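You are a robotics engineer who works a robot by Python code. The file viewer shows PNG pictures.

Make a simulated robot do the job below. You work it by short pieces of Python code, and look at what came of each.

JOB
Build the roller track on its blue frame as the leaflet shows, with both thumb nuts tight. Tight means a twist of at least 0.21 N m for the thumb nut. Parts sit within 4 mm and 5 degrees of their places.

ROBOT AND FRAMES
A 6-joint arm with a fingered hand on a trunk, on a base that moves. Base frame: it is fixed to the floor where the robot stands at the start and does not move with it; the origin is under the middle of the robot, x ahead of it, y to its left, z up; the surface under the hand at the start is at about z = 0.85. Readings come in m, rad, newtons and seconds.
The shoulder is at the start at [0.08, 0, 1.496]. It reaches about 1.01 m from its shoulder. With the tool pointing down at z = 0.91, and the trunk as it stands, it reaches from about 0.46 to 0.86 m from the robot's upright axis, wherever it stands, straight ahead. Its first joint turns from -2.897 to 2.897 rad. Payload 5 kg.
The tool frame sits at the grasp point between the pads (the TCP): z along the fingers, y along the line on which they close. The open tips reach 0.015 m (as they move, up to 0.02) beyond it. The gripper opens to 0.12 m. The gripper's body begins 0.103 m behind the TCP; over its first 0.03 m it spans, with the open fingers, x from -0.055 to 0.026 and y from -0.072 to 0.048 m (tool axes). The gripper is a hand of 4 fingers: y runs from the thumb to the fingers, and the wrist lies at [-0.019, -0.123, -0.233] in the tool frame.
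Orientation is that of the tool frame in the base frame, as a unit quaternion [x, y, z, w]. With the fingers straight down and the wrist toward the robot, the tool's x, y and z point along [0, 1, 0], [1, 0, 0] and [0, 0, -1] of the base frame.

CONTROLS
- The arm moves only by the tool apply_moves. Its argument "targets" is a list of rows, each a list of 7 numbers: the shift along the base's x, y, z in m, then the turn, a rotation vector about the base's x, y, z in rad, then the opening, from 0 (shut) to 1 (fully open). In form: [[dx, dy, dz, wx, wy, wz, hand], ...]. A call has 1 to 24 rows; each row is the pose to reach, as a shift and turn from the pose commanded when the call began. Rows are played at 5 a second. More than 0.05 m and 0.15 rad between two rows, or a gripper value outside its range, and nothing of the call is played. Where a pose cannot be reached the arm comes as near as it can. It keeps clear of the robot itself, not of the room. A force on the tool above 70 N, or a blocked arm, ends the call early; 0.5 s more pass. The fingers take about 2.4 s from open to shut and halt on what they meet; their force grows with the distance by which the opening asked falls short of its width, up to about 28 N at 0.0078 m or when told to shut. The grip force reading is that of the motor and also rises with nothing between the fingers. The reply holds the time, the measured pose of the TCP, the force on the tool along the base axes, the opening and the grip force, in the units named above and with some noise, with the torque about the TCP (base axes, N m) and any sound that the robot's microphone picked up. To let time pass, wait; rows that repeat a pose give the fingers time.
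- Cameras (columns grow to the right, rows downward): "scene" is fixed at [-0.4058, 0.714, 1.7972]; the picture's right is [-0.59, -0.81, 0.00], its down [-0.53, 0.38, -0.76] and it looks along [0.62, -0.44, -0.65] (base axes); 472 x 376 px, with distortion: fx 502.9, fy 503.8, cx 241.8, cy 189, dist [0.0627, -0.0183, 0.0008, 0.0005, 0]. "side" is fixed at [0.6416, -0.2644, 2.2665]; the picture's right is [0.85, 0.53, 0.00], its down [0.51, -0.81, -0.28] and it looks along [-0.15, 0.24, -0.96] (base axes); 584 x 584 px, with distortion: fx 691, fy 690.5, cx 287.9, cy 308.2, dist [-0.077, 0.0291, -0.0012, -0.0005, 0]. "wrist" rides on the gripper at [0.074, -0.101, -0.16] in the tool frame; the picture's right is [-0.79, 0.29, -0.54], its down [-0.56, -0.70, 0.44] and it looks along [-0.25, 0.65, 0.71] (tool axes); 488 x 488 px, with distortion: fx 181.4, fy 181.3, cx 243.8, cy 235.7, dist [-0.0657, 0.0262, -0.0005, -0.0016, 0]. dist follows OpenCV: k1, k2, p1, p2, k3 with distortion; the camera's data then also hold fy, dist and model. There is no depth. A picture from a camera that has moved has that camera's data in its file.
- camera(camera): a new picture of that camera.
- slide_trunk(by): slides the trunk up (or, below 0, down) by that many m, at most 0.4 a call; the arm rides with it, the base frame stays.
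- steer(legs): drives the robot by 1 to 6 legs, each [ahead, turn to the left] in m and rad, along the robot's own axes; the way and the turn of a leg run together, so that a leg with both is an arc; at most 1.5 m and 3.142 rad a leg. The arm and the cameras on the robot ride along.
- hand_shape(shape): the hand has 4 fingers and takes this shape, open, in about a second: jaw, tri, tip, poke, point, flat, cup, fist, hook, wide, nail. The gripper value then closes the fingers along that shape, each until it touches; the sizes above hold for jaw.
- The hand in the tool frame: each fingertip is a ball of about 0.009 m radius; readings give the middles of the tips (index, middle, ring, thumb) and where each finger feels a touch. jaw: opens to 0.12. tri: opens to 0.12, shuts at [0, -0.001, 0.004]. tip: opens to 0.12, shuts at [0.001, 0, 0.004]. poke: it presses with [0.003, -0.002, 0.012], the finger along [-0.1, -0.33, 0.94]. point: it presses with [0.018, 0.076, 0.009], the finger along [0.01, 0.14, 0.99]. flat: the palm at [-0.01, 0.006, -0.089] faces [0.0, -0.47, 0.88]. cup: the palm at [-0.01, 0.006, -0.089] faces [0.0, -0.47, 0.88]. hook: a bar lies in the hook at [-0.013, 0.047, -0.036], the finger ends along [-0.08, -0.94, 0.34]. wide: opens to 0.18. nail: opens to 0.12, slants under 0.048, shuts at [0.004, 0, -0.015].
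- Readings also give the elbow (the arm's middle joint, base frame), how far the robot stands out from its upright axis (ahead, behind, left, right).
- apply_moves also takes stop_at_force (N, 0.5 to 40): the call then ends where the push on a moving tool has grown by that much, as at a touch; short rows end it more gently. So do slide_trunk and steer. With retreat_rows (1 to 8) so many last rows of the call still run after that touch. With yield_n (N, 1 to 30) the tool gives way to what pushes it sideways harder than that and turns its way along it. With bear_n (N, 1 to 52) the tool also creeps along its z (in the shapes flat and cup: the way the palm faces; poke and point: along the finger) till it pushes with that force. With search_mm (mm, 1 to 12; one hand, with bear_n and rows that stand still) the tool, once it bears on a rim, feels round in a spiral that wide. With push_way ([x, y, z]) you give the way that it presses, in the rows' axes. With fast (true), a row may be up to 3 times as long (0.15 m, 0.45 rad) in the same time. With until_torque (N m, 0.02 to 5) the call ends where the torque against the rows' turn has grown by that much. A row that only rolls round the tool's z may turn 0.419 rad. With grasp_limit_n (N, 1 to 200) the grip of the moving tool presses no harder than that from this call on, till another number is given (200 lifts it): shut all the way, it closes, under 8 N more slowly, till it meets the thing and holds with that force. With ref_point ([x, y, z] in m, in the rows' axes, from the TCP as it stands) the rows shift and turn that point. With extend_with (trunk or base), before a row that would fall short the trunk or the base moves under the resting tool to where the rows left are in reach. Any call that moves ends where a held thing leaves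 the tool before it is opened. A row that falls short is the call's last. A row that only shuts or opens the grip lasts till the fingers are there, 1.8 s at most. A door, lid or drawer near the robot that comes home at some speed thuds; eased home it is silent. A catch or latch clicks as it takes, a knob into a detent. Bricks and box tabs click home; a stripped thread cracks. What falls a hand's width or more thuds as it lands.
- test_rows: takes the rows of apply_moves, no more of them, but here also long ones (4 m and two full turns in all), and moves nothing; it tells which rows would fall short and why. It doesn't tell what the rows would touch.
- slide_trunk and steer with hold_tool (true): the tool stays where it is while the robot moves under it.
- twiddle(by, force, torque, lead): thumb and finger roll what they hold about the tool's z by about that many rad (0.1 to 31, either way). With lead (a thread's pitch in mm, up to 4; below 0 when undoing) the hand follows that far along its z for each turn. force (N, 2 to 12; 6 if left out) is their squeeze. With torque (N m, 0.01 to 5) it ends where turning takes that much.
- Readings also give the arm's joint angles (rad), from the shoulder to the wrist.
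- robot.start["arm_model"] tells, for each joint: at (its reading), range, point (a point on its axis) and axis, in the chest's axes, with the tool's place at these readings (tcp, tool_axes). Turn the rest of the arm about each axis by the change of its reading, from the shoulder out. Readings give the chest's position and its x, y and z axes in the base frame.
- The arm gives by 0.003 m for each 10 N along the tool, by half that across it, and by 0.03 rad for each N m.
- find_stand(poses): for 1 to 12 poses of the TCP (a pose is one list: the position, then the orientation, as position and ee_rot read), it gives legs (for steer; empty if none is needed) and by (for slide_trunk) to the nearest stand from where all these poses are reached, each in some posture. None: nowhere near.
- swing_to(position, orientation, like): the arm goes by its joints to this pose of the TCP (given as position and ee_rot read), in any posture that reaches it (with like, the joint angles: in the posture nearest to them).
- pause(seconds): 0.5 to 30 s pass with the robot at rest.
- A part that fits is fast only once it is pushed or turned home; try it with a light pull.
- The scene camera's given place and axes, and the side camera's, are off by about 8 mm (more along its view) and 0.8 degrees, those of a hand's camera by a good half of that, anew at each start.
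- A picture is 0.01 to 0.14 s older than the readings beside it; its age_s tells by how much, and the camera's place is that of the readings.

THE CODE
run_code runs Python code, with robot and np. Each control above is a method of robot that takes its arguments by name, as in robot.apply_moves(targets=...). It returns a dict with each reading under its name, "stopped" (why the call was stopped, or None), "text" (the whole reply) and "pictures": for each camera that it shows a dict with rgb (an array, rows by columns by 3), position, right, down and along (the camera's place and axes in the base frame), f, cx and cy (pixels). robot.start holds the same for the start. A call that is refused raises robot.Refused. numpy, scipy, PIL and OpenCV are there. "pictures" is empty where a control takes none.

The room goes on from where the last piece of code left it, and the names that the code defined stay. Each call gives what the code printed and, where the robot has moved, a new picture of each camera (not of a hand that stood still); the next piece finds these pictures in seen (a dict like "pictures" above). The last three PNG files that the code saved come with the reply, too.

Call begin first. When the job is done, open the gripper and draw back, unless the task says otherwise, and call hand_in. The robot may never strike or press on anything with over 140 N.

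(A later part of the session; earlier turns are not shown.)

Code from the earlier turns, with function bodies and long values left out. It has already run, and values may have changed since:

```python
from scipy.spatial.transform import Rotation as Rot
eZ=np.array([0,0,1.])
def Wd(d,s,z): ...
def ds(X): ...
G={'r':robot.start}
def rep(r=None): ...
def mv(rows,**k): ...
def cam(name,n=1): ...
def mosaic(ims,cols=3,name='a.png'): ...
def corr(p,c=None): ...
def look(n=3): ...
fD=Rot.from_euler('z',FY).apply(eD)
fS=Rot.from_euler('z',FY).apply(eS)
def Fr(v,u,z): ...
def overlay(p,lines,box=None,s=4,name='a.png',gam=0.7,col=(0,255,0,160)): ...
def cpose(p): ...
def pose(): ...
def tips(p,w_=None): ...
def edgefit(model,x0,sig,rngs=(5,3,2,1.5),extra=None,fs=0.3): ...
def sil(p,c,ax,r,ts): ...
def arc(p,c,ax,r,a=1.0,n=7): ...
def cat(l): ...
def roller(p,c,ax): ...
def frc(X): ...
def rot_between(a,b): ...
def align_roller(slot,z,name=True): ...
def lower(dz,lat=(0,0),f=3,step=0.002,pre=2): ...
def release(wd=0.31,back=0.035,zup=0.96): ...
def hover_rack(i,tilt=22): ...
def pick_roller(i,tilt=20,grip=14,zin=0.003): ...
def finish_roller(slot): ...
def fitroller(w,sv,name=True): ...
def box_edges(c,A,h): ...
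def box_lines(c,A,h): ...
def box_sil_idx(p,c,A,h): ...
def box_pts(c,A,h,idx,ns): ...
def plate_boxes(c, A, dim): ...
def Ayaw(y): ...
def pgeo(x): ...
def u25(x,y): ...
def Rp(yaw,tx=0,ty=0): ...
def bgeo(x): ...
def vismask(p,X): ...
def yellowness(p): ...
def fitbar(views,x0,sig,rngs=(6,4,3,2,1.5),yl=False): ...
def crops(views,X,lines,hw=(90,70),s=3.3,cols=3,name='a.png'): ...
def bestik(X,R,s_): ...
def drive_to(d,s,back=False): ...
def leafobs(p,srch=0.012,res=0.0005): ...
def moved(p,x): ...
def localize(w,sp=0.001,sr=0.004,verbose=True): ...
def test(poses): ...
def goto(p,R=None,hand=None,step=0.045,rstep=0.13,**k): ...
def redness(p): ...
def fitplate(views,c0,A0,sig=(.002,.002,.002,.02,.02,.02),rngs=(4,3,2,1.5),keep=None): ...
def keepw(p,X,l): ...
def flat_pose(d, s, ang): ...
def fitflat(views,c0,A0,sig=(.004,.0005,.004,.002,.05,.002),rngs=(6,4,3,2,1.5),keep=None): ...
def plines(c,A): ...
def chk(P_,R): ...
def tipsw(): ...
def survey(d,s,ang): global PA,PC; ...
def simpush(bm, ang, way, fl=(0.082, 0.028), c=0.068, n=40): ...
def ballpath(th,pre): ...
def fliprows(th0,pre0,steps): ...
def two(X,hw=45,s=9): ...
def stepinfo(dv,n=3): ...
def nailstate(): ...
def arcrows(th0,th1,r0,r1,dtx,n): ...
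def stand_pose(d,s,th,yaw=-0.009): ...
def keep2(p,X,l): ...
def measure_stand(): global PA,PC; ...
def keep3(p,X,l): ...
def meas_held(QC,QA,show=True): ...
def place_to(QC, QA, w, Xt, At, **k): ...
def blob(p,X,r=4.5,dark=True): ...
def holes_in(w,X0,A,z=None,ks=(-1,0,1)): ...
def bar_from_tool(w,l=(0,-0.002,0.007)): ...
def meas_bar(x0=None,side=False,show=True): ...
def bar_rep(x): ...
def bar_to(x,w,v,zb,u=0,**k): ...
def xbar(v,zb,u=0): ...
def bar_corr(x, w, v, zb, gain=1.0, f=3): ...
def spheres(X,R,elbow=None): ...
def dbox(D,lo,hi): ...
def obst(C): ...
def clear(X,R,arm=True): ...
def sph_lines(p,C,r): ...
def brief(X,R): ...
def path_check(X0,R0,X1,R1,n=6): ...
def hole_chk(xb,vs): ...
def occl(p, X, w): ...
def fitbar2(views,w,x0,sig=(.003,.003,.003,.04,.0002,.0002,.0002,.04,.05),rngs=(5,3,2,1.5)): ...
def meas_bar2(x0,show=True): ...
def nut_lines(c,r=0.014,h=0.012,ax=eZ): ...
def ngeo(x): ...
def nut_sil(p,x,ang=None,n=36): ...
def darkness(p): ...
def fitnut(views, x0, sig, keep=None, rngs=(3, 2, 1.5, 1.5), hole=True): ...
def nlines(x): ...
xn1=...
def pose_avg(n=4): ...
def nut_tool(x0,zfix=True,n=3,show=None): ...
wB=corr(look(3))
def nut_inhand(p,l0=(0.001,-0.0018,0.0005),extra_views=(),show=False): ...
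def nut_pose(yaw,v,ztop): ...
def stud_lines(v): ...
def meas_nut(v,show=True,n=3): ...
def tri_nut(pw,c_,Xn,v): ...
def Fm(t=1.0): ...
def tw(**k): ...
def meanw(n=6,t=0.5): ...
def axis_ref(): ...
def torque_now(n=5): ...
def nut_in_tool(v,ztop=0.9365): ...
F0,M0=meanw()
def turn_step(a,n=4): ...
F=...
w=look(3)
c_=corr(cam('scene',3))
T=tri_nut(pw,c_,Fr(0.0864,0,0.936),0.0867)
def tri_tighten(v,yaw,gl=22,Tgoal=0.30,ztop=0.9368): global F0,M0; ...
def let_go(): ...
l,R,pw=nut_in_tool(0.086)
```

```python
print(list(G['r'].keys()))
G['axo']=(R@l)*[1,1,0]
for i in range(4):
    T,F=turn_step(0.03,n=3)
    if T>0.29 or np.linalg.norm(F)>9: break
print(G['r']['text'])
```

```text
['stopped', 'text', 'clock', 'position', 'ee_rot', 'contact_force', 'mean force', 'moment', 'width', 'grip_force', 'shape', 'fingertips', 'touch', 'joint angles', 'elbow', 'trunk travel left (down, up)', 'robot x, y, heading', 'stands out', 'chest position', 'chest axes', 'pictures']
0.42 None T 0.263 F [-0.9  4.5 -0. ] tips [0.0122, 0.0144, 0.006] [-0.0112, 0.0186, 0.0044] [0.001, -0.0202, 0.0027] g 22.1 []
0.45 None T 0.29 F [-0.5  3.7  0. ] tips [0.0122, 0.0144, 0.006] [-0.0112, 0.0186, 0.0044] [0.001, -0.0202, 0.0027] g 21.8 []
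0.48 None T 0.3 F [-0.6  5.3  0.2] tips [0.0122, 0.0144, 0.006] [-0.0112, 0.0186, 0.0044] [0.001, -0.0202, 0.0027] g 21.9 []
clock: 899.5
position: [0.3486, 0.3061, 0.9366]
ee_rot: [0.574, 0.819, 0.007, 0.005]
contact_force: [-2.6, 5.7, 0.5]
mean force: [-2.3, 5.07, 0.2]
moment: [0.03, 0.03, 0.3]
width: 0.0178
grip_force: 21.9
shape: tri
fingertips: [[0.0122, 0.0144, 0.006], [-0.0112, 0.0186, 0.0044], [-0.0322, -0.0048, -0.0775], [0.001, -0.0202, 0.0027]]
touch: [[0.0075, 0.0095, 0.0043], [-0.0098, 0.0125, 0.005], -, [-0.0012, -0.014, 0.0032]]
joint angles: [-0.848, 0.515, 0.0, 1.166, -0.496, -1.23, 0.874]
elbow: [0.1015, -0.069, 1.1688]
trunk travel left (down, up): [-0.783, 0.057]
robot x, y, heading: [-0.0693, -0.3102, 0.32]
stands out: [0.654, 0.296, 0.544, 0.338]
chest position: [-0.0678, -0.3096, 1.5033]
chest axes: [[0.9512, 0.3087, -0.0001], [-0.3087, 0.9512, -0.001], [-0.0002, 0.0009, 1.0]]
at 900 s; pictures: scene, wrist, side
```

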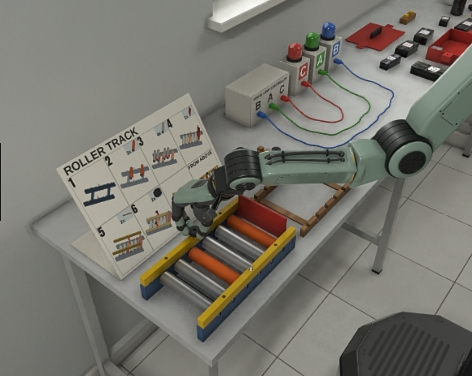

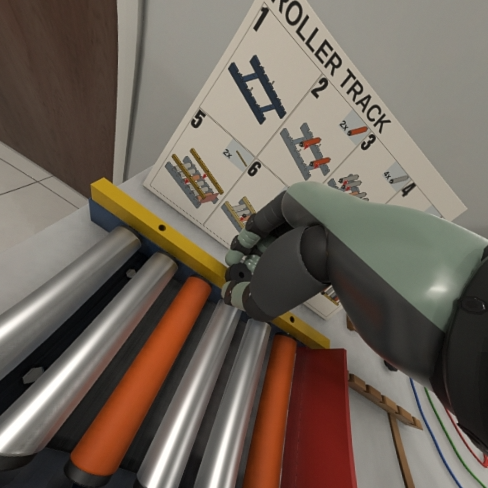

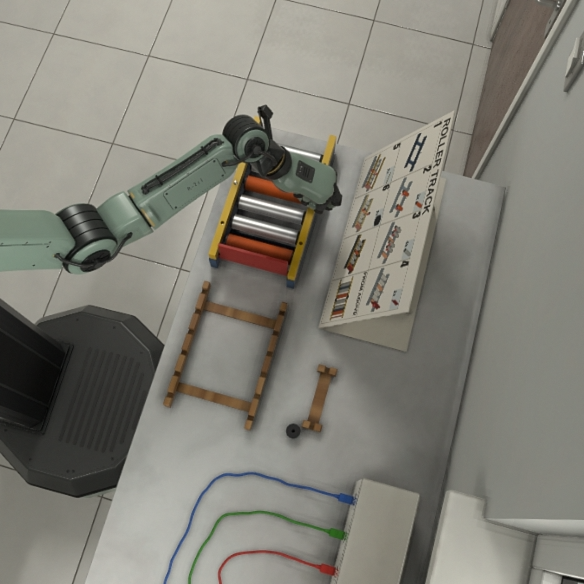

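```python
let_go()
p,R=pose();goto(np.r_[p[:2],1.03],None,step=0.02)
goto(Wd(0.42,-0.12,1.03),Rp(0));
RN1=Rp(np.radians(-45),-1.5,0);X1=Wd(0.509,-0.2795,0.868)
print(test([(X1+[0,0,0.1],RN1),(X1,RN1)]),brief(X1,RN1))
goto(X1+[0,0,0.1],RN1);rep()
G['r']=robot.hand_shape(shape='tip');G['hand']=1.0
r=mv([[0,0,0,0,0,0,0.38]]*3);print(r['width'],r['fingertips'])
goto(X1+[0,0,0.03],RN1,step=0.015);rep()
xn1[2:5]=[0.867,0.0146,0.010]
xn1,l,pw=nut_tool(xn1)
crops([pw,corr(cam('scene',3))],ngeo(xn1)[0],nlines(xn1),hw=(45,45),s=10,cols=2)
```

```text
t 900.4 stop None dsz [0.4213 0.1941 0.9366] F(dsz) [-1.   3.6 -0.8] M [0.06 0.   0.24] w 0.0196 g 12.9 q [-0.848, 0.515, 0.0, 1.166, -0.496, -1.23, 0.874]
t 901.3 stop None dsz [0.4228 0.1948 0.9362] F(dsz) [ 0.8  3.9 -0.4] M [ 0.03 -0.01  0.15] w 0.0197 g 5.4 q [-0.848, 0.517, 0.0, 1.164, -0.499, -1.232, 0.88]
t 903.8 stop None dsz [0.4228 0.1915 0.9369] F(dsz) [ 2.4 -0.6 -0.5] M [ 0.01 -0.04  0.03] w 0.0384 g 0.0 q [-0.85, 0.517, 0.0, 1.166, -0.501, -1.237, 0.883]
free (np.float64(0.015870603557345937), array([-0.0142, -0.0017, -0.1433]))
t 908.9 stop None dsz [0.4217 0.1918 0.9766] F(dsz) [ 0.4  0.1 -0.6] M [-0.02 -0.01  0.02] w 0.0384 g 0.0 q [-0.848, 0.52, 0.0, 1.274, -0.485, -1.337, 0.827]
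every row is in reach
fingertips at the last pose, as now bent (base frame): [[0.6, -0.128, 0.863], [0.589, -0.148, 0.863], [0.545, -0.149, 0.933], [0.542, -0.11, 0.863]] ({'stand': (0.023, 0), 'table': (0.003, 10), 'rack': (0.04, 11)}, (array([-0.12,  0.26,  0.  ,  1.36, -0.56, -1.23,  1.02]), np.float64(0.0), np.float64(0.77)))
t 914.4 stop None dsz [ 0.5113 -0.2816  0.9681] F(dsz) [ 0.  -0.3  0. ] M [-0.02 -0.01  0.02] w 0.0386 g 0.1 q [-0.127, 0.286, 0.0, 1.616, -0.534, -1.48, 0.878]
0.0471 [[0.0012, 0.0307, 0.0043], [-0.0125, -0.0048, -0.0563], [-0.0328, -0.0084, -0.0656], [0.0003, -0.0332, 0.0031]]
t 919.6 stop None dsz [ 0.5076 -0.2797  0.8966] F(dsz) [0.3 0.3 0.2] M [-0.01 -0.01  0.  ] w 0.0474 g 0.1 q [-0.127, 0.258, 0.0, 1.445, -0.548, -1.309, 0.974]
nut [ 0.5088 -0.2791  0.867   0.0146  0.01    0.     -0.    ] 0.06 [array([-0. ,  0.1])]
nut top in tool [ 0.0004 -0.0008  0.0298]
at 920 s; pictures: scene, wrist, side, a.png
```

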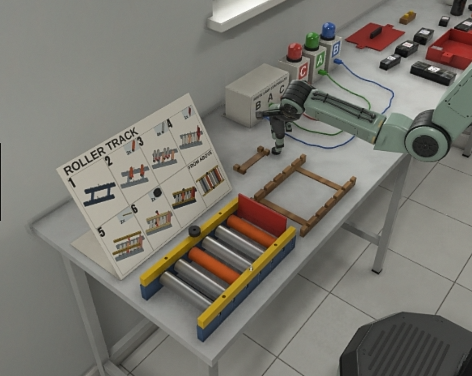

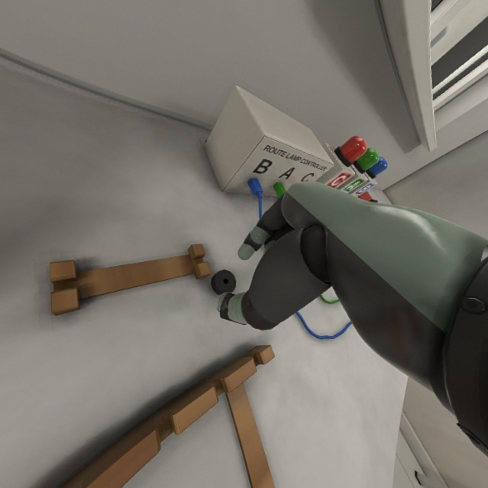

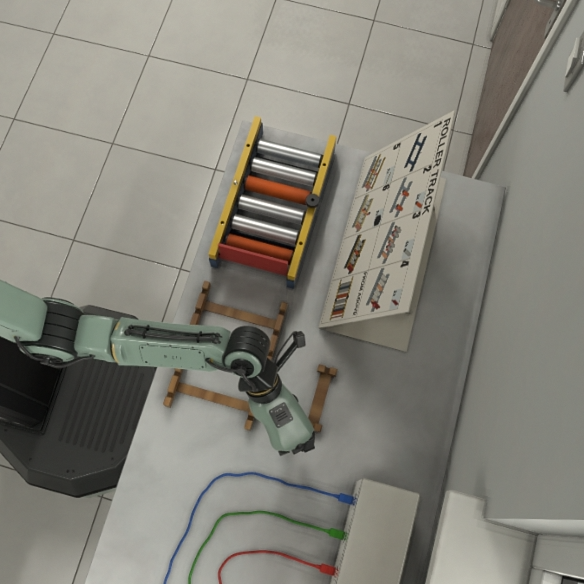

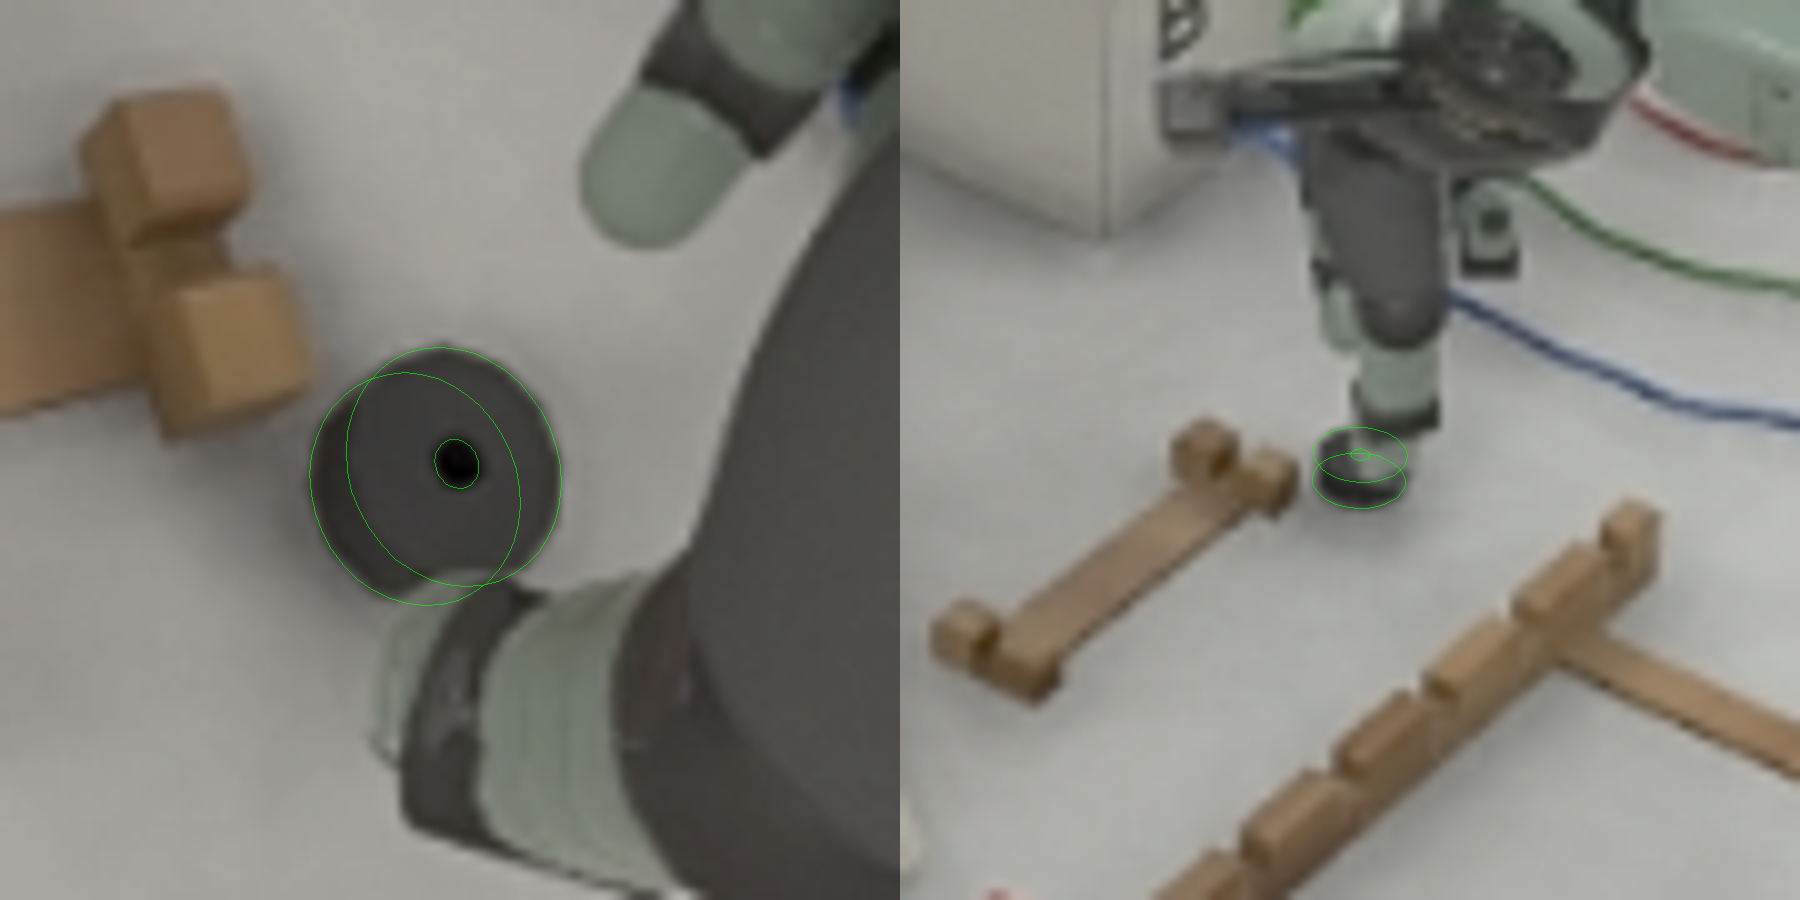

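```python
mv([[0,0,-0.005*(i+1),0,0,0,0.36] for i in range(5)],stop_at_force=2);rep()
xn1,l,pw=nut_tool(xn1)
P_,R=pose();dl=R@(l-np.array([0.0007,-0.0012,l[2]]));dl[2]=0;print(dl)
mv([np.r_[dl,0,0,0,0.33]]*2)
lower(0.008,f=1.5,step=0.001);print(G['r'].get('touch'),ds(pose_avg()[0]))
xn1,l,pw=nut_tool(xn1);print(tipsw(),ds(G['r']['mean force']))
crops([pw,corr(cam('scene',3))],ngeo(xn1)[0],nlines(xn1),hw=(45,45),s=10,cols=2)
```

```text
t 921.4 stop None dsz [ 0.5086 -0.2806  0.8737] F(dsz) [1.  0.5 0.7] M [-0.   -0.01  0.  ] w 0.0445 g 0.0 q [-0.127, 0.26, 0.0, 1.372, -0.56, -1.248, 1.014]
nut [ 0.5099 -0.2797  0.867   0.0146  0.01    0.     -0.    ] 0.03 [array([-0., -0.])]
nut top in tool [ 0.0003 -0.0002  0.0057]
[ 0.0007 -0.0008  0.    ]
t 925.0 stop stopped in row 8: the force on the tool changed by as much as was asked; the commanded pose now lies on the row's line, as far along as the tool got dsz [ 0.5078 -0.2815  0.8645] F(dsz) [ 0.5 -1.3 -0.7] M [-0.01  0.    0.01] w 0.0382 g 0.0 q [-0.124, 0.26, 0.0, 1.353, -0.562, -1.23, 1.021]
[None, None, None, [0.0054, -0.0341, 0.0149]] [ 0.5089 -0.2815  0.8659]
nut [ 0.5092 -0.2795  0.867   0.0146  0.01    0.     -0.    ] 0.06 [array([-0.1, -0.1])]
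nut top in tool [ 0.0015 -0.0011 -0.0012]
[[ 0.5301 -0.3015  0.8618]
 [ 0.498  -0.2856  0.922 ]
 [ 0.4788 -0.2975  0.9319]
 [ 0.4873 -0.2604  0.8615]] [0.174  0.0945 0.65  ]
at 926 s; pictures: scene, wrist, side, a.png
```

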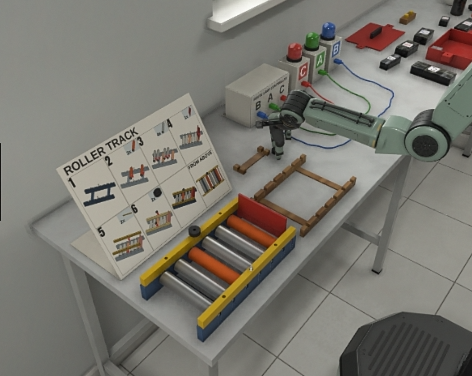

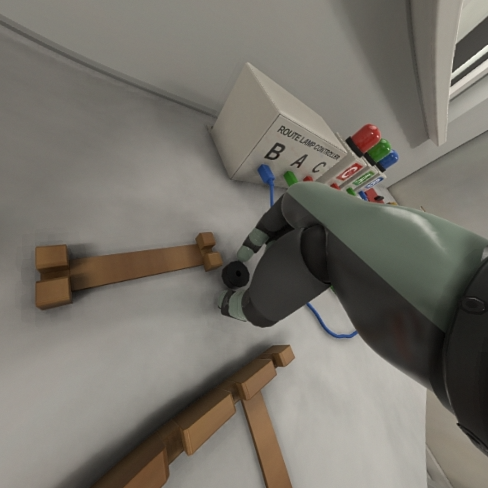

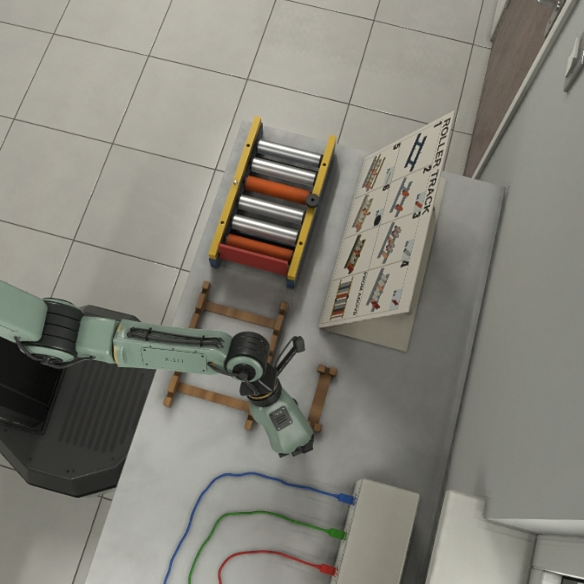

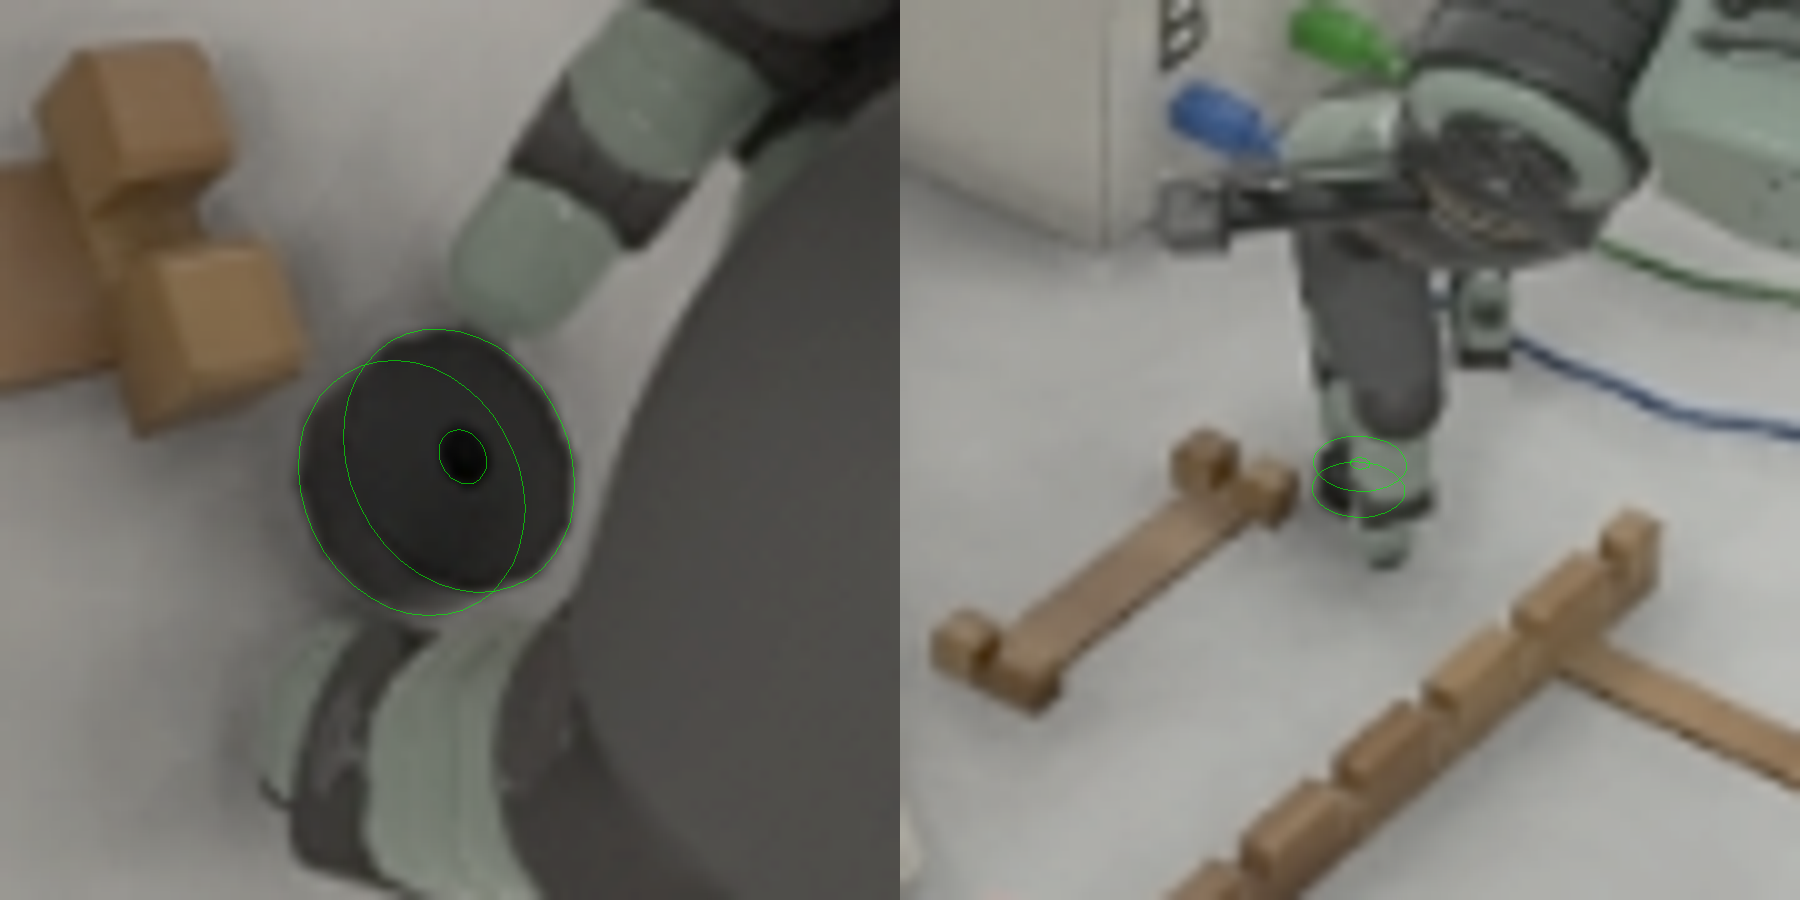

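```python
P_,R=pose()
mv([np.r_[0.0006*R[:,0]+[0,0,0.0005],0,0,0,0.33]]*2);rep()
mv([[0,0,0,0,0,0,0.0]]*3,grasp_limit_n=6);rep();print(G['r']['fingertips'],G['r'].get('touch'))
wA=corr(look(2));P_,R=pose_avg();AXN=R.T@eZ;print(AXN)
mv([[0,0,0.004*(i+1),0,0,0,0] for i in range(10)]);rep();print(G['r']['fingertips'],G['r'].get('touch'))
w=look(4);pw=corr(w);pw['tcp'],pw['R']=cpose(w);x=nut_inhand(pw)
mosaic([overlay(wA,[],(195,235,275,315),8,None),overlay(pw,[],(195,235,275,315),8,None),overlay(wB,[],(195,235,275,315),8,None)],3)
```

```text
t 926.0 stop None dsz [ 0.5078 -0.2815  0.8645] F(dsz) [0.4 0.3 0.6] M [0.   0.01 0.01] w 0.0382 g 0.1 q [-0.124, 0.26, 0.0, 1.353, -0.562, -1.23, 1.021]
t 927.5 stop None dsz [ 0.5086 -0.2803  0.8662] F(dsz) [ 0.2 -0.5  0.9] M [ 0.01 -0.04 -0.02] w 0.0277 g 2.8 q [-0.126, 0.262, 0.0, 1.349, -0.564, -1.23, 1.023]
[[0.002, 0.0208, 0.0044], [-0.0111, -0.0035, -0.0627], [-0.0329, -0.0074, -0.0741], [0.0007, -0.0253, 0.0026]] [[0.0021, 0.0142, 0.0058], None, None, [0.0022, -0.0164, 0.0032]]
[-0.0023  0.0263 -0.9997]
t 930.4 stop None dsz [ 0.5102 -0.2802  0.9076] F(dsz) [ 0.1 -0.2 -0.1] M [0. 0. 0.] w 0.0271 g 3.1 q [-0.126, 0.262, 0.0, 1.471, -0.545, -1.333, 0.956]
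[[0.002, 0.0208, 0.0044], [-0.0106, -0.0038, -0.0646], [-0.0329, -0.0074, -0.0741], [0.0007, -0.0253, 0.0026]] [[0.0012, 0.0134, 0.0049], None, None, [0.0017, -0.0157, 0.0032]]
nut [ 0.5102 -0.2781  0.9079  0.0146  0.0101 -0.0151 -0.0121] 0.05 [array([-0.3,  0. ])]
top in tool [ 0.0013 -0.0011 -0.0004] axis in tool [-0.0016  0.006  -1.    ] world tilt [-0.7  0.9]
at 931 s; pictures: scene, wrist, side, a.png
```

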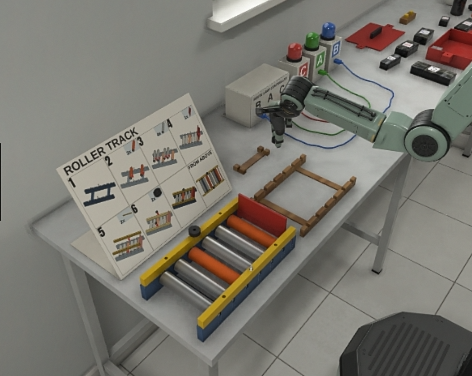

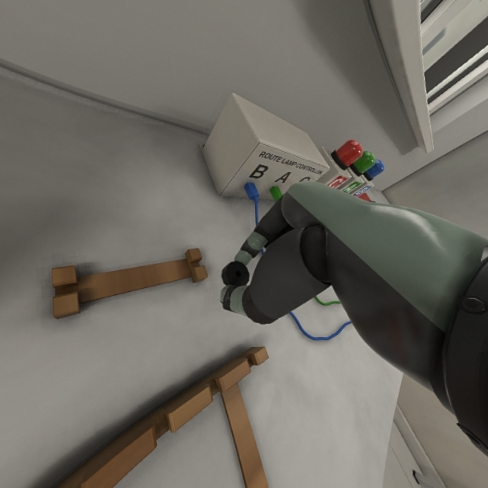

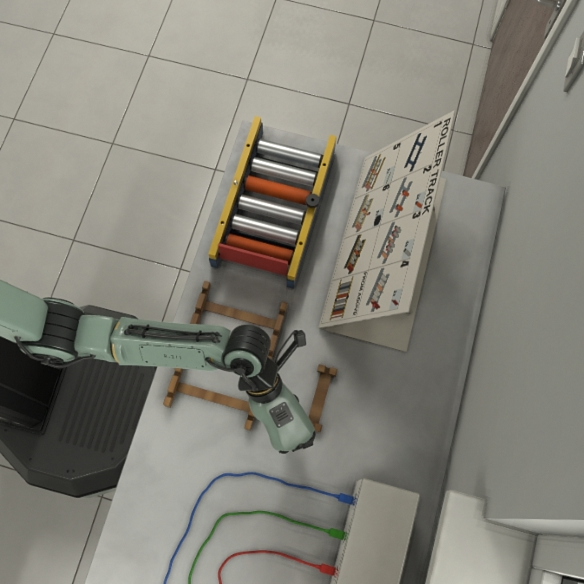

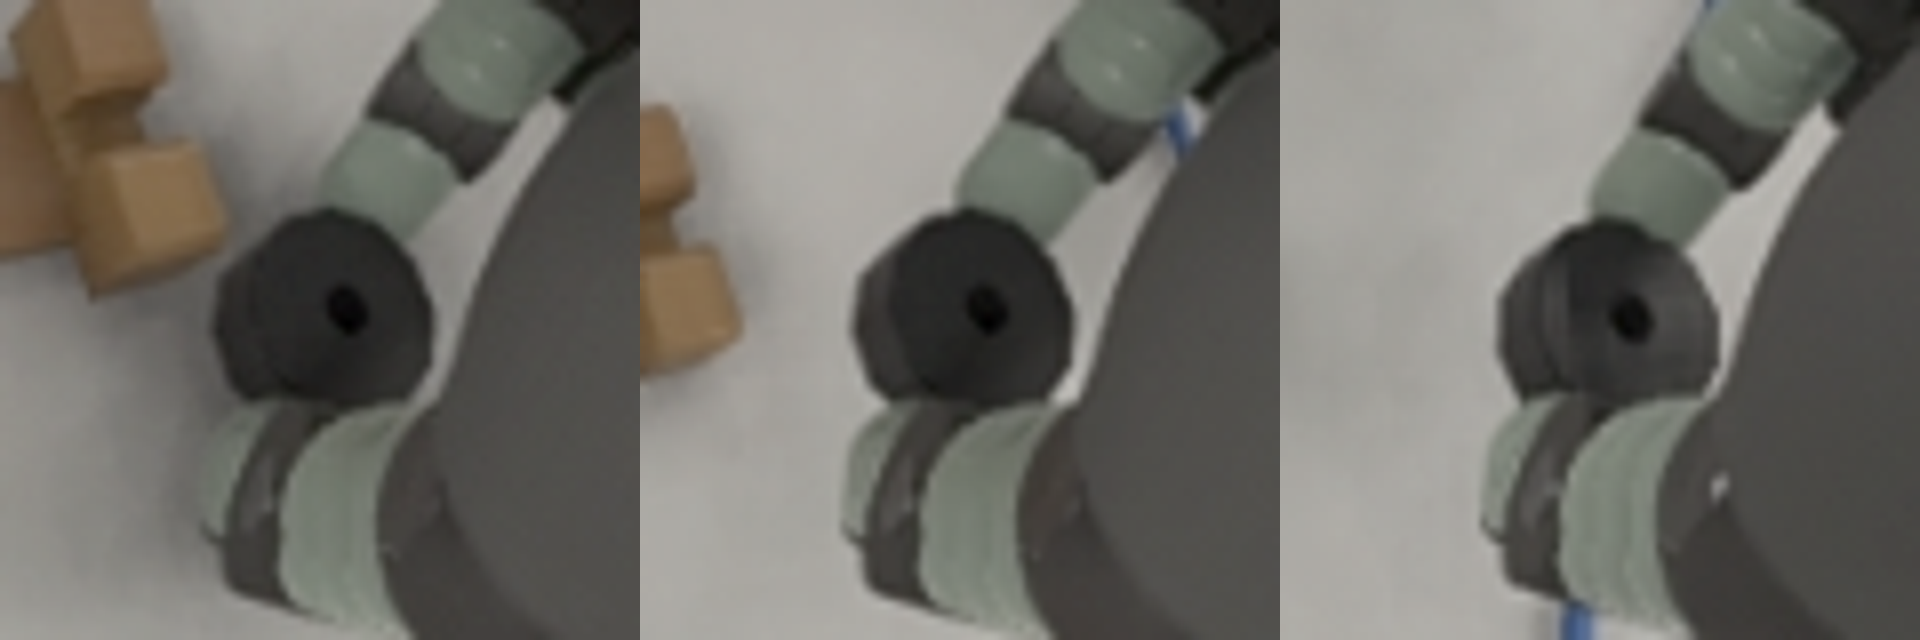

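```python
LN=np.array([0.0013,-0.0011,-0.0005]);V=-0.0867
P_,R=pose();goto(np.r_[P_[:2],1.02],None,step=0.02);print(G['r']['grip_force'],G['r'].get('touch'))
goto(Wd(0.38,-0.05,1.03),Rp(np.radians(5),-1.5,0),step=0.025,rstep=0.08);print(G['r']['grip_force'])
X,R=nut_pose(np.radians(35),V,1.02);goto(X,R,step=0.025,rstep=0.08)
X,R=nut_pose(np.radians(35),V,0.957);goto(X,R,step=0.012);rep();print(G['r'].get('touch'))
Xn,ax,pw,c_=meas_nut(V);T=tri_nut(pw,c_,Xn,V)
```

```text
3.0 [[0.0014, 0.0142, 0.0049], None, None, [0.0024, -0.0158, 0.0031]]
3.4
t 940.3 stop None dsz [0.2509 0.1918 0.9568] F(dsz) [ 0.   0.1 -0.6] M [ 0.03 -0.02  0.01] w 0.0238 g 2.9 q [-0.997, 0.176, 0.0, 1.735, -0.264, -1.288, 0.407]
[[0.0011, 0.0142, 0.0047], None, None, [0.0014, -0.0166, 0.0043]]
marks 7 cam shift [-0.0001 -0.0003  0.0001] rot [-0.0016 -0.0015 -0.0018] tcp shift [ 0.0002 -0.0008  0.0003] res 0.03
nut top [-0.0855 -0.0009  0.957 ] hub bottom [-0.0855 -0.0008  0.94  ] tilt [ 0.1 -0.3] F [ 0.  -0.  -0.5]
nut hole tri [-0.0852 -0.0003  0.9564] [0. 0.] wrist ray at z [-0.0856 -0.0003  0.957 ] scene ray [-0.0855  0.0001  0.957 ]
 bar hole -1 [-0.0863 -0.0963  0.9205] [-0.0864 -0.0975  0.9205]
 bar hole 1 [-0.0872  0.0953  0.9205] [-0.0871  0.0971  0.9205]
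at 941 s; pictures: scene, wrist, side, a.png
```

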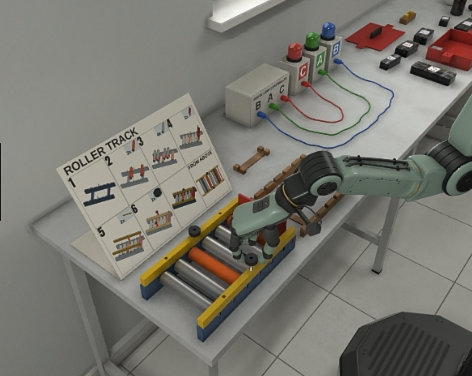

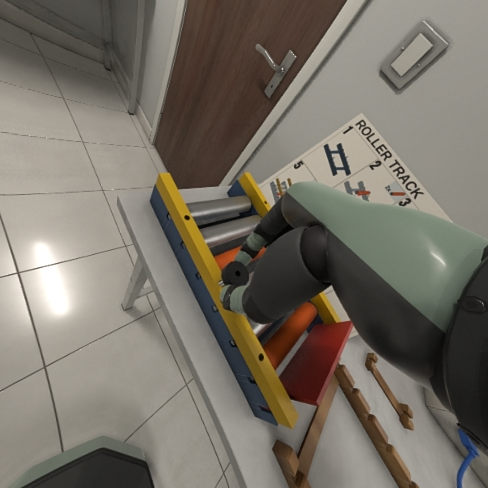

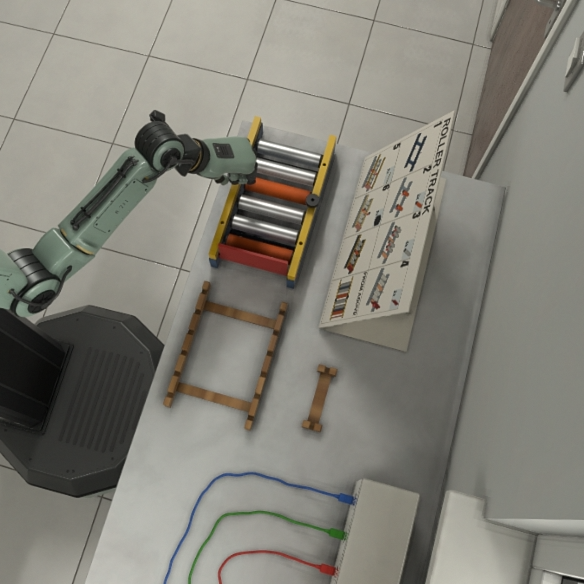

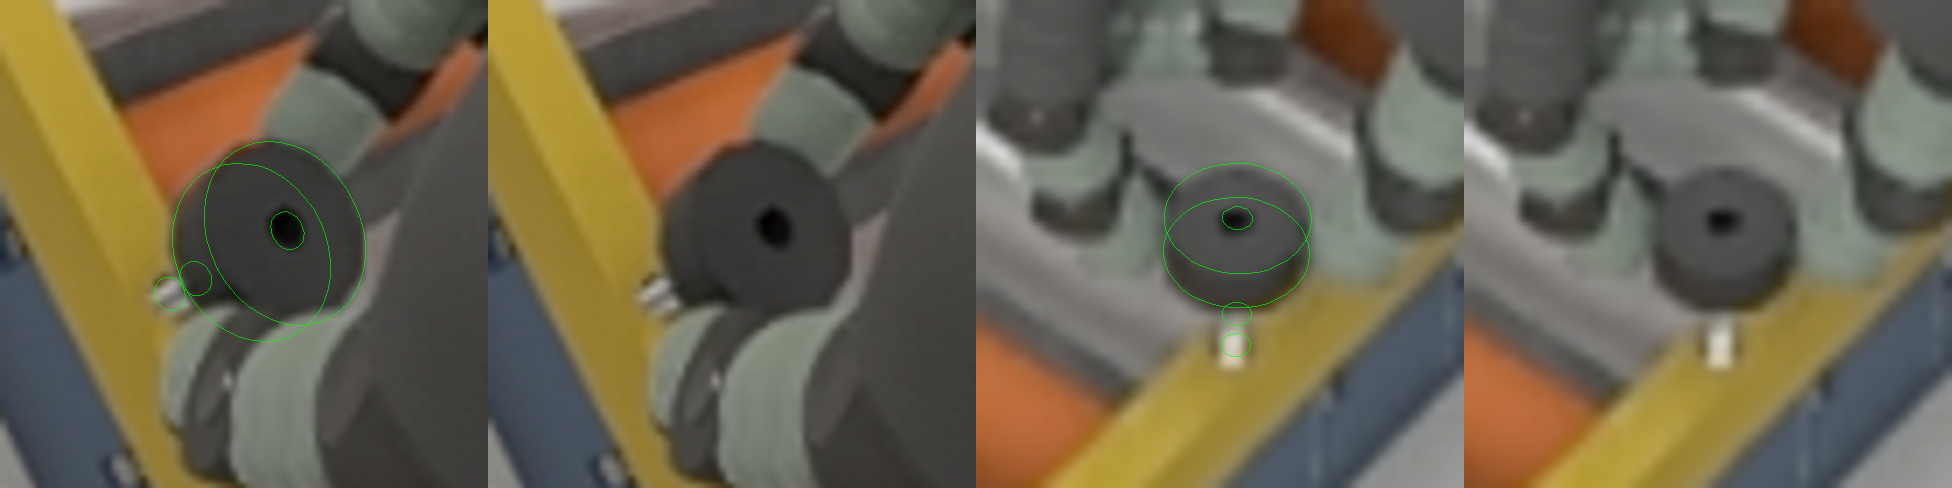

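```python
lower(0.006,lat=(-0.0016,-0.0002),f=1.5,step=0.001,pre=3)
Xn,ax,pw,c_=meas_nut(V);T=frc(tri_nut(pw,c_,Xn,V))
```

```text
t 942.3 stop None dsz [0.2521 0.1923 0.9509] F(dsz) [ 0.1  0.7 -0.4] M [ 0.02 -0.02  0.01] w 0.0242 g 3.0 q [-1.0, 0.173, 0.0, 1.719, -0.267, -1.271, 0.414]
marks 7 cam shift [ 0.0003 -0.0002 -0.0001] rot [-0.0007  0.     -0.001 ] tcp shift [ 0.0003 -0.0005 -0.0001] res 0.03
nut top [-0.0864  0.0003  0.9504] hub bottom [-0.0863  0.0004  0.9334] tilt [-0.  -0.2] F [ 0.1 -0.2 -0.5]
nut hole tri [-0.0861  0.001   0.9503] [0.0002 0.0002] wrist ray at z [-0.0864  0.001   0.9504] scene ray [-0.0859  0.0009  0.9504]
 bar hole -1 [-0.0868 -0.0956  0.9205] [-0.0909 -0.0937  0.9205]
 bar hole 1 [-0.0875  0.0953  0.9205] [-0.0871  0.0971  0.9205]
at 943 s; pictures: scene, wrist, side, a.png
```

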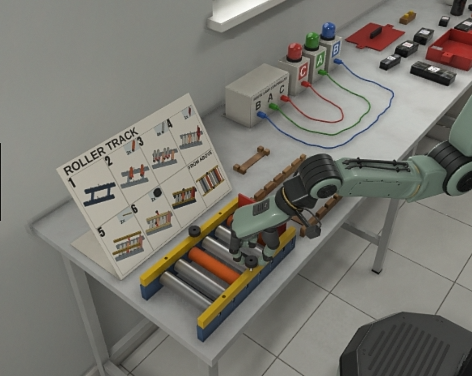

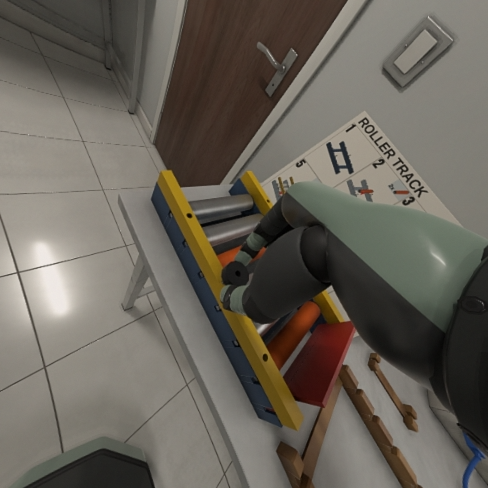

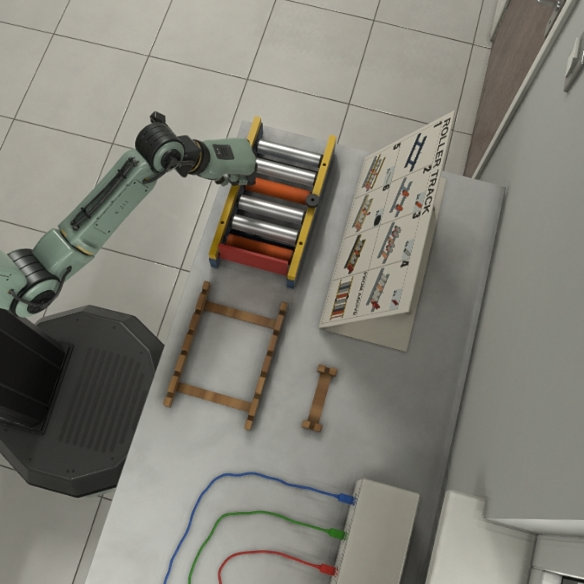

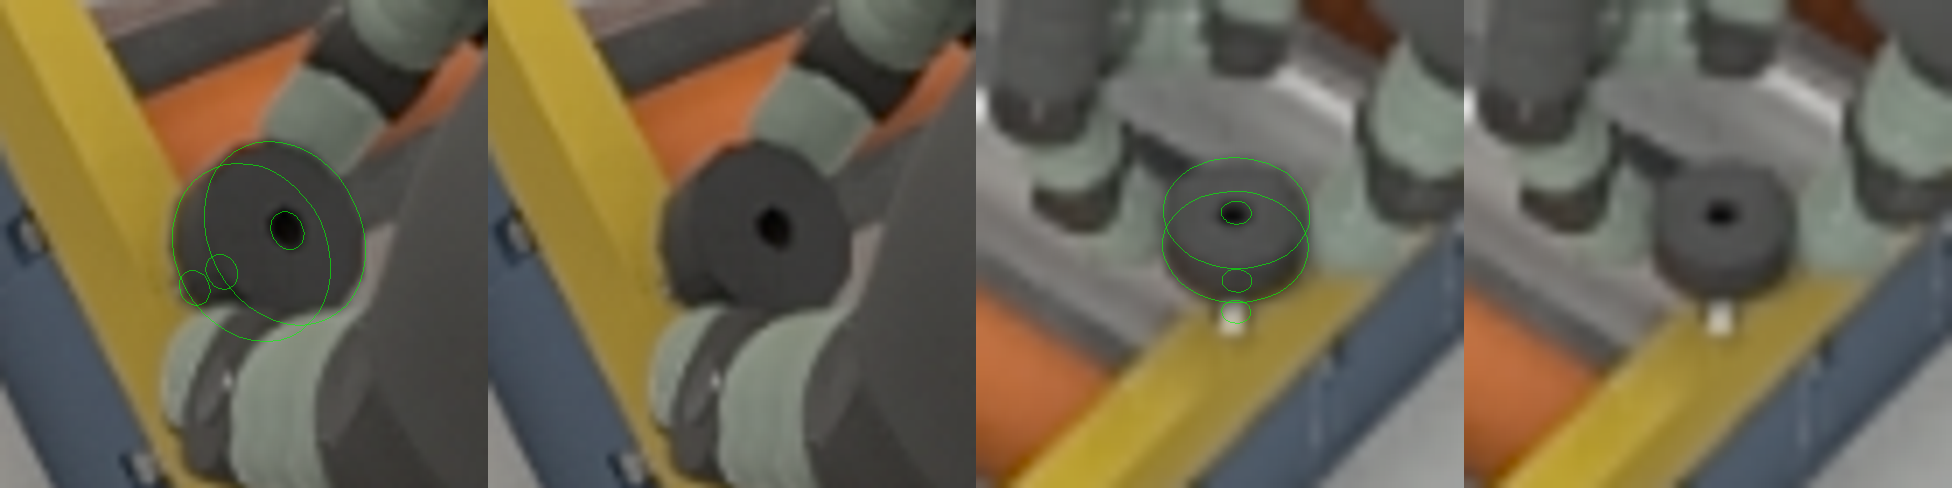

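```python
lower(0.002,lat=(-0.0008,-0.0011),f=1.5,step=0.0007,pre=1)
Xn,ax,pw,c_=meas_nut(V,show=False);T=frc(tri_nut(pw,c_,Xn,V))
e=np.array([-0.0869,-0.0002])-T[:2];print('err',e)
if np.linalg.norm(e)<0.0012:
    lower(0.010,lat=tuple(0.7*e),f=1.5,step=0.0006,pre=1);print(Fm(),G['r'].get('touch'))
Xn,ax,pw,c_=meas_nut(V);T=frc(tri_nut(pw,c_,Xn,V))
```

```text
t 943.6 stop None dsz [0.2501 0.192  0.9478] F(dsz) [ 0.2 -0.1  0.1] M [0.02 0.01 0.02] w 0.0242 g 2.8 q [-1.0, 0.169, 0.0, 1.719, -0.267, -1.269, 0.415]
marks 7 cam shift [ 0.0001 -0.0004 -0.0003] rot [-0.001   0.0011 -0.0016] tcp shift [-0.0001 -0.0007 -0.0004] res 0.03
nut top [-0.0871 -0.0012  0.9495] hub bottom [-0.0871 -0.0011  0.9325] tilt [-0.  -0.2] F [-0.1  0.4 -0.3]
nut hole tri [-0.0866 -0.0005  0.9486] [0.0001 0.0001] wrist ray at z [-0.0872 -0.0006  0.9495] scene ray [-0.0871  0.0002  0.9495]
 bar hole -1 [-0.0864 -0.0963  0.9205] [-0.0928 -0.0928  0.9205]
 bar hole 1 [-0.0875  0.0952  0.9205] [-0.0871  0.0971  0.9205]
err [-0.0003  0.0003]
t 946.3 stop stopped in row 8: the force on the tool changed by as much as was asked; the commanded pose now lies on the row's line, as far along as the tool got dsz [0.2497 0.1916 0.9464] F(dsz) [ 0.5 -0.6  0. ] M [ 0.    0.   -0.02] w 0.0241 g 2.7 q [-1.0, 0.168, 0.0, 1.712, -0.269, -1.26, 0.419]
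[0.1 0.  1. ] [[0.001, 0.0143, 0.0048], None, None, [0.0019, -0.0164, 0.0038]]
marks 8 cam shift [-0.0004 -0.0003 -0.0002] rot [-0.0024  0.0006 -0.001 ] tcp shift [-0.0005 -0.0008 -0.0002] res 0.03
nut top [-0.0877 -0.0008  0.9463] hub bottom [-0.0877 -0.0008  0.9293] tilt [ 0.  -0.3] F [0.1 0.1 1.2]
nut hole tri [-0.0877 -0.0001  0.9459] [0.0003 0.0003] wrist ray at z [-0.0877 -0.0002  0.9463] scene ray [-0.0882  0.0003  0.9463]
 bar hole -1 [-0.0864 -0.0959  0.9205] [-0.0953 -0.0924  0.9205]
 bar hole 1 [-0.0871  0.0957  0.9205] [-0.0871  0.0971  0.9205]
at 948 s; pictures: scene, wrist, side, a.png
```

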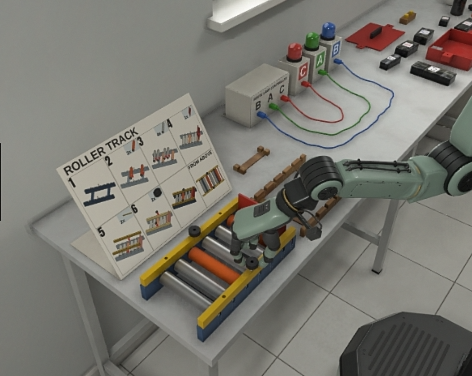

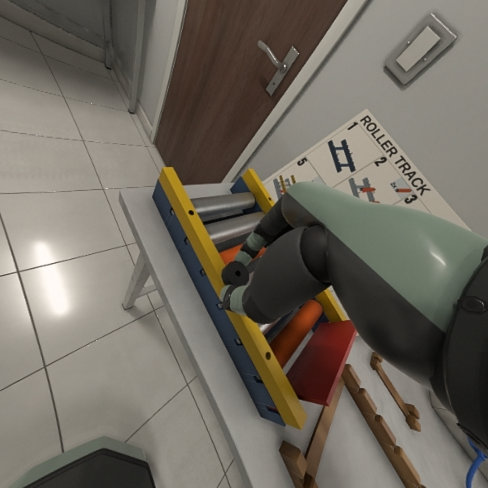

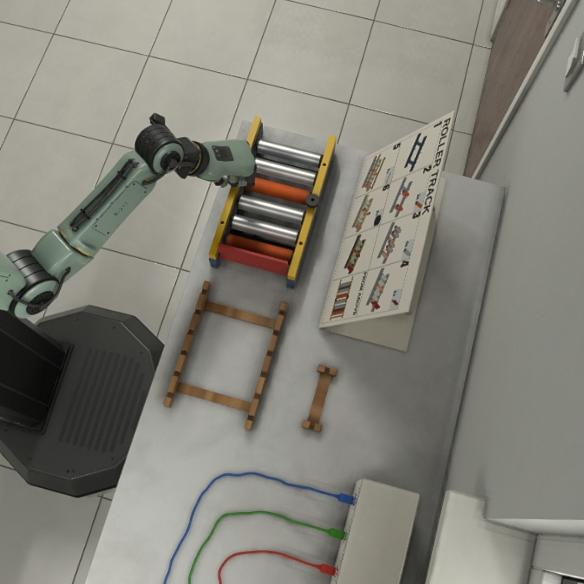

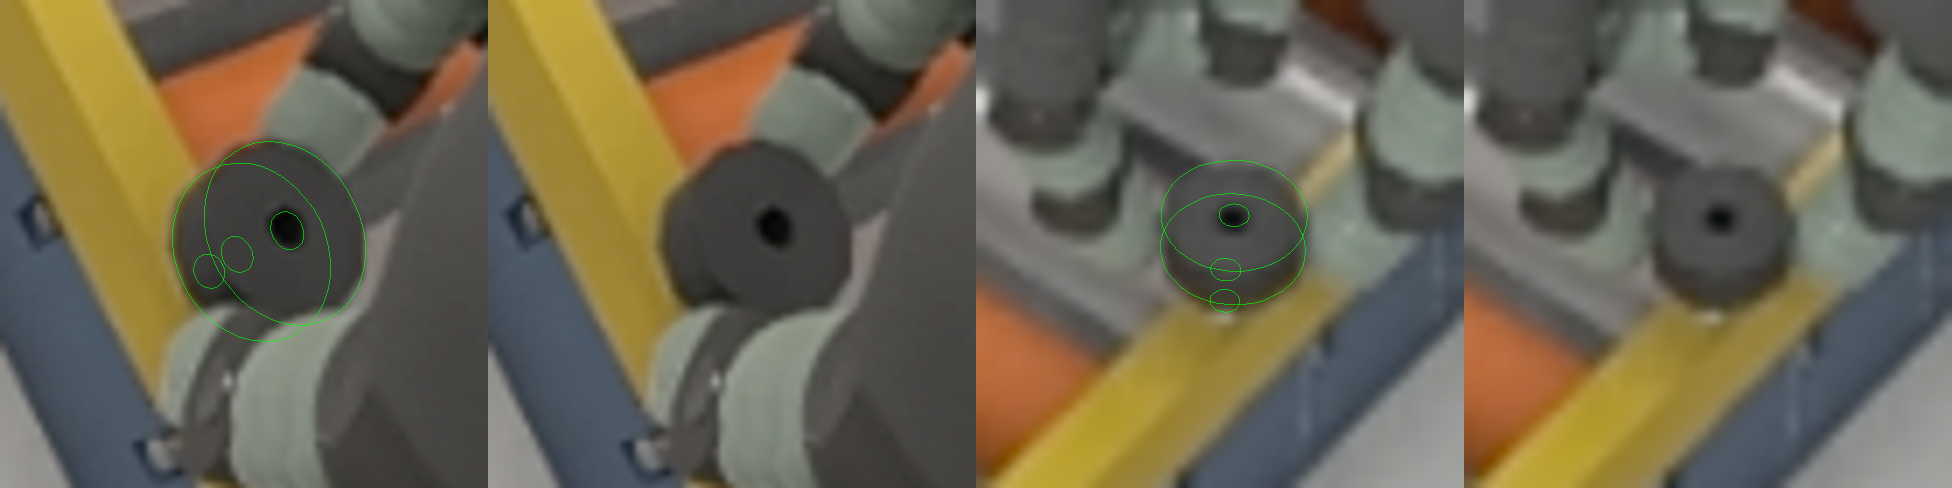

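```python
mv([np.r_[0.0009*fD+0.0002*fS,0,0,0,0]]*2);f=Fm();print(f)
Xn,ax,pw,c_=meas_nut(V,show=False);T=frc(tri_nut(pw,c_,Xn,V))
if f[2]<0.5:
    lower(0.008,f=1.6,step=0.0005);print(Fm(),G['r'].get('touch'))
Xn,ax,pw,c_=meas_nut(V);T=frc(tri_nut(pw,c_,Xn,V))
```

```text
[-0.3  0.1  2. ]
marks 8 cam shift [-0.  0. -0.] rot [ 0.0002 -0.0002  0.0005] tcp shift [-0.      0.0001 -0.    ] res 0.03
nut top [-0.0874 -0.0019  0.9456] hub bottom [-0.0874 -0.0018  0.9286] tilt [ 0.1 -0.1] F [-0.1  0.2  1.1]
nut hole tri [-0.0877 -0.0014  0.9455] [0.0001 0.0001] wrist ray at z [-0.0875 -0.0015  0.9456] scene ray [-0.0879 -0.0013  0.9456]
 bar hole -1 [-0.0863 -0.0964  0.9205] [-0.0948 -0.0938  0.9205]
 bar hole 1 [-0.0873  0.0954  0.9205] [-0.0871  0.0971  0.9205]
marks 8 cam shift [-0.0001  0.     -0.0001] rot [ 0.0003 -0.      0.0005] tcp shift [-0.0001  0.0001 -0.0001] res 0.02
nut top [-0.0874 -0.0018  0.9455] hub bottom [-0.0875 -0.0018  0.9285] tilt [ 0.1 -0.1] F [-0.3 -0.3  1. ]
nut hole tri [-0.0875 -0.0014  0.9454] [0.0002 0.0002] wrist ray at z [-0.0874 -0.0014  0.9455] scene ray [-0.0877 -0.0012  0.9455]
 bar hole -1 [-0.0864 -0.0964  0.9205] [-0.0947 -0.0927  0.9205]
 bar hole 1 [-0.0873  0.0954  0.9205] [-0.0871  0.0971  0.9205]
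at 951 s; pictures: scene, wrist, side, a.png
```

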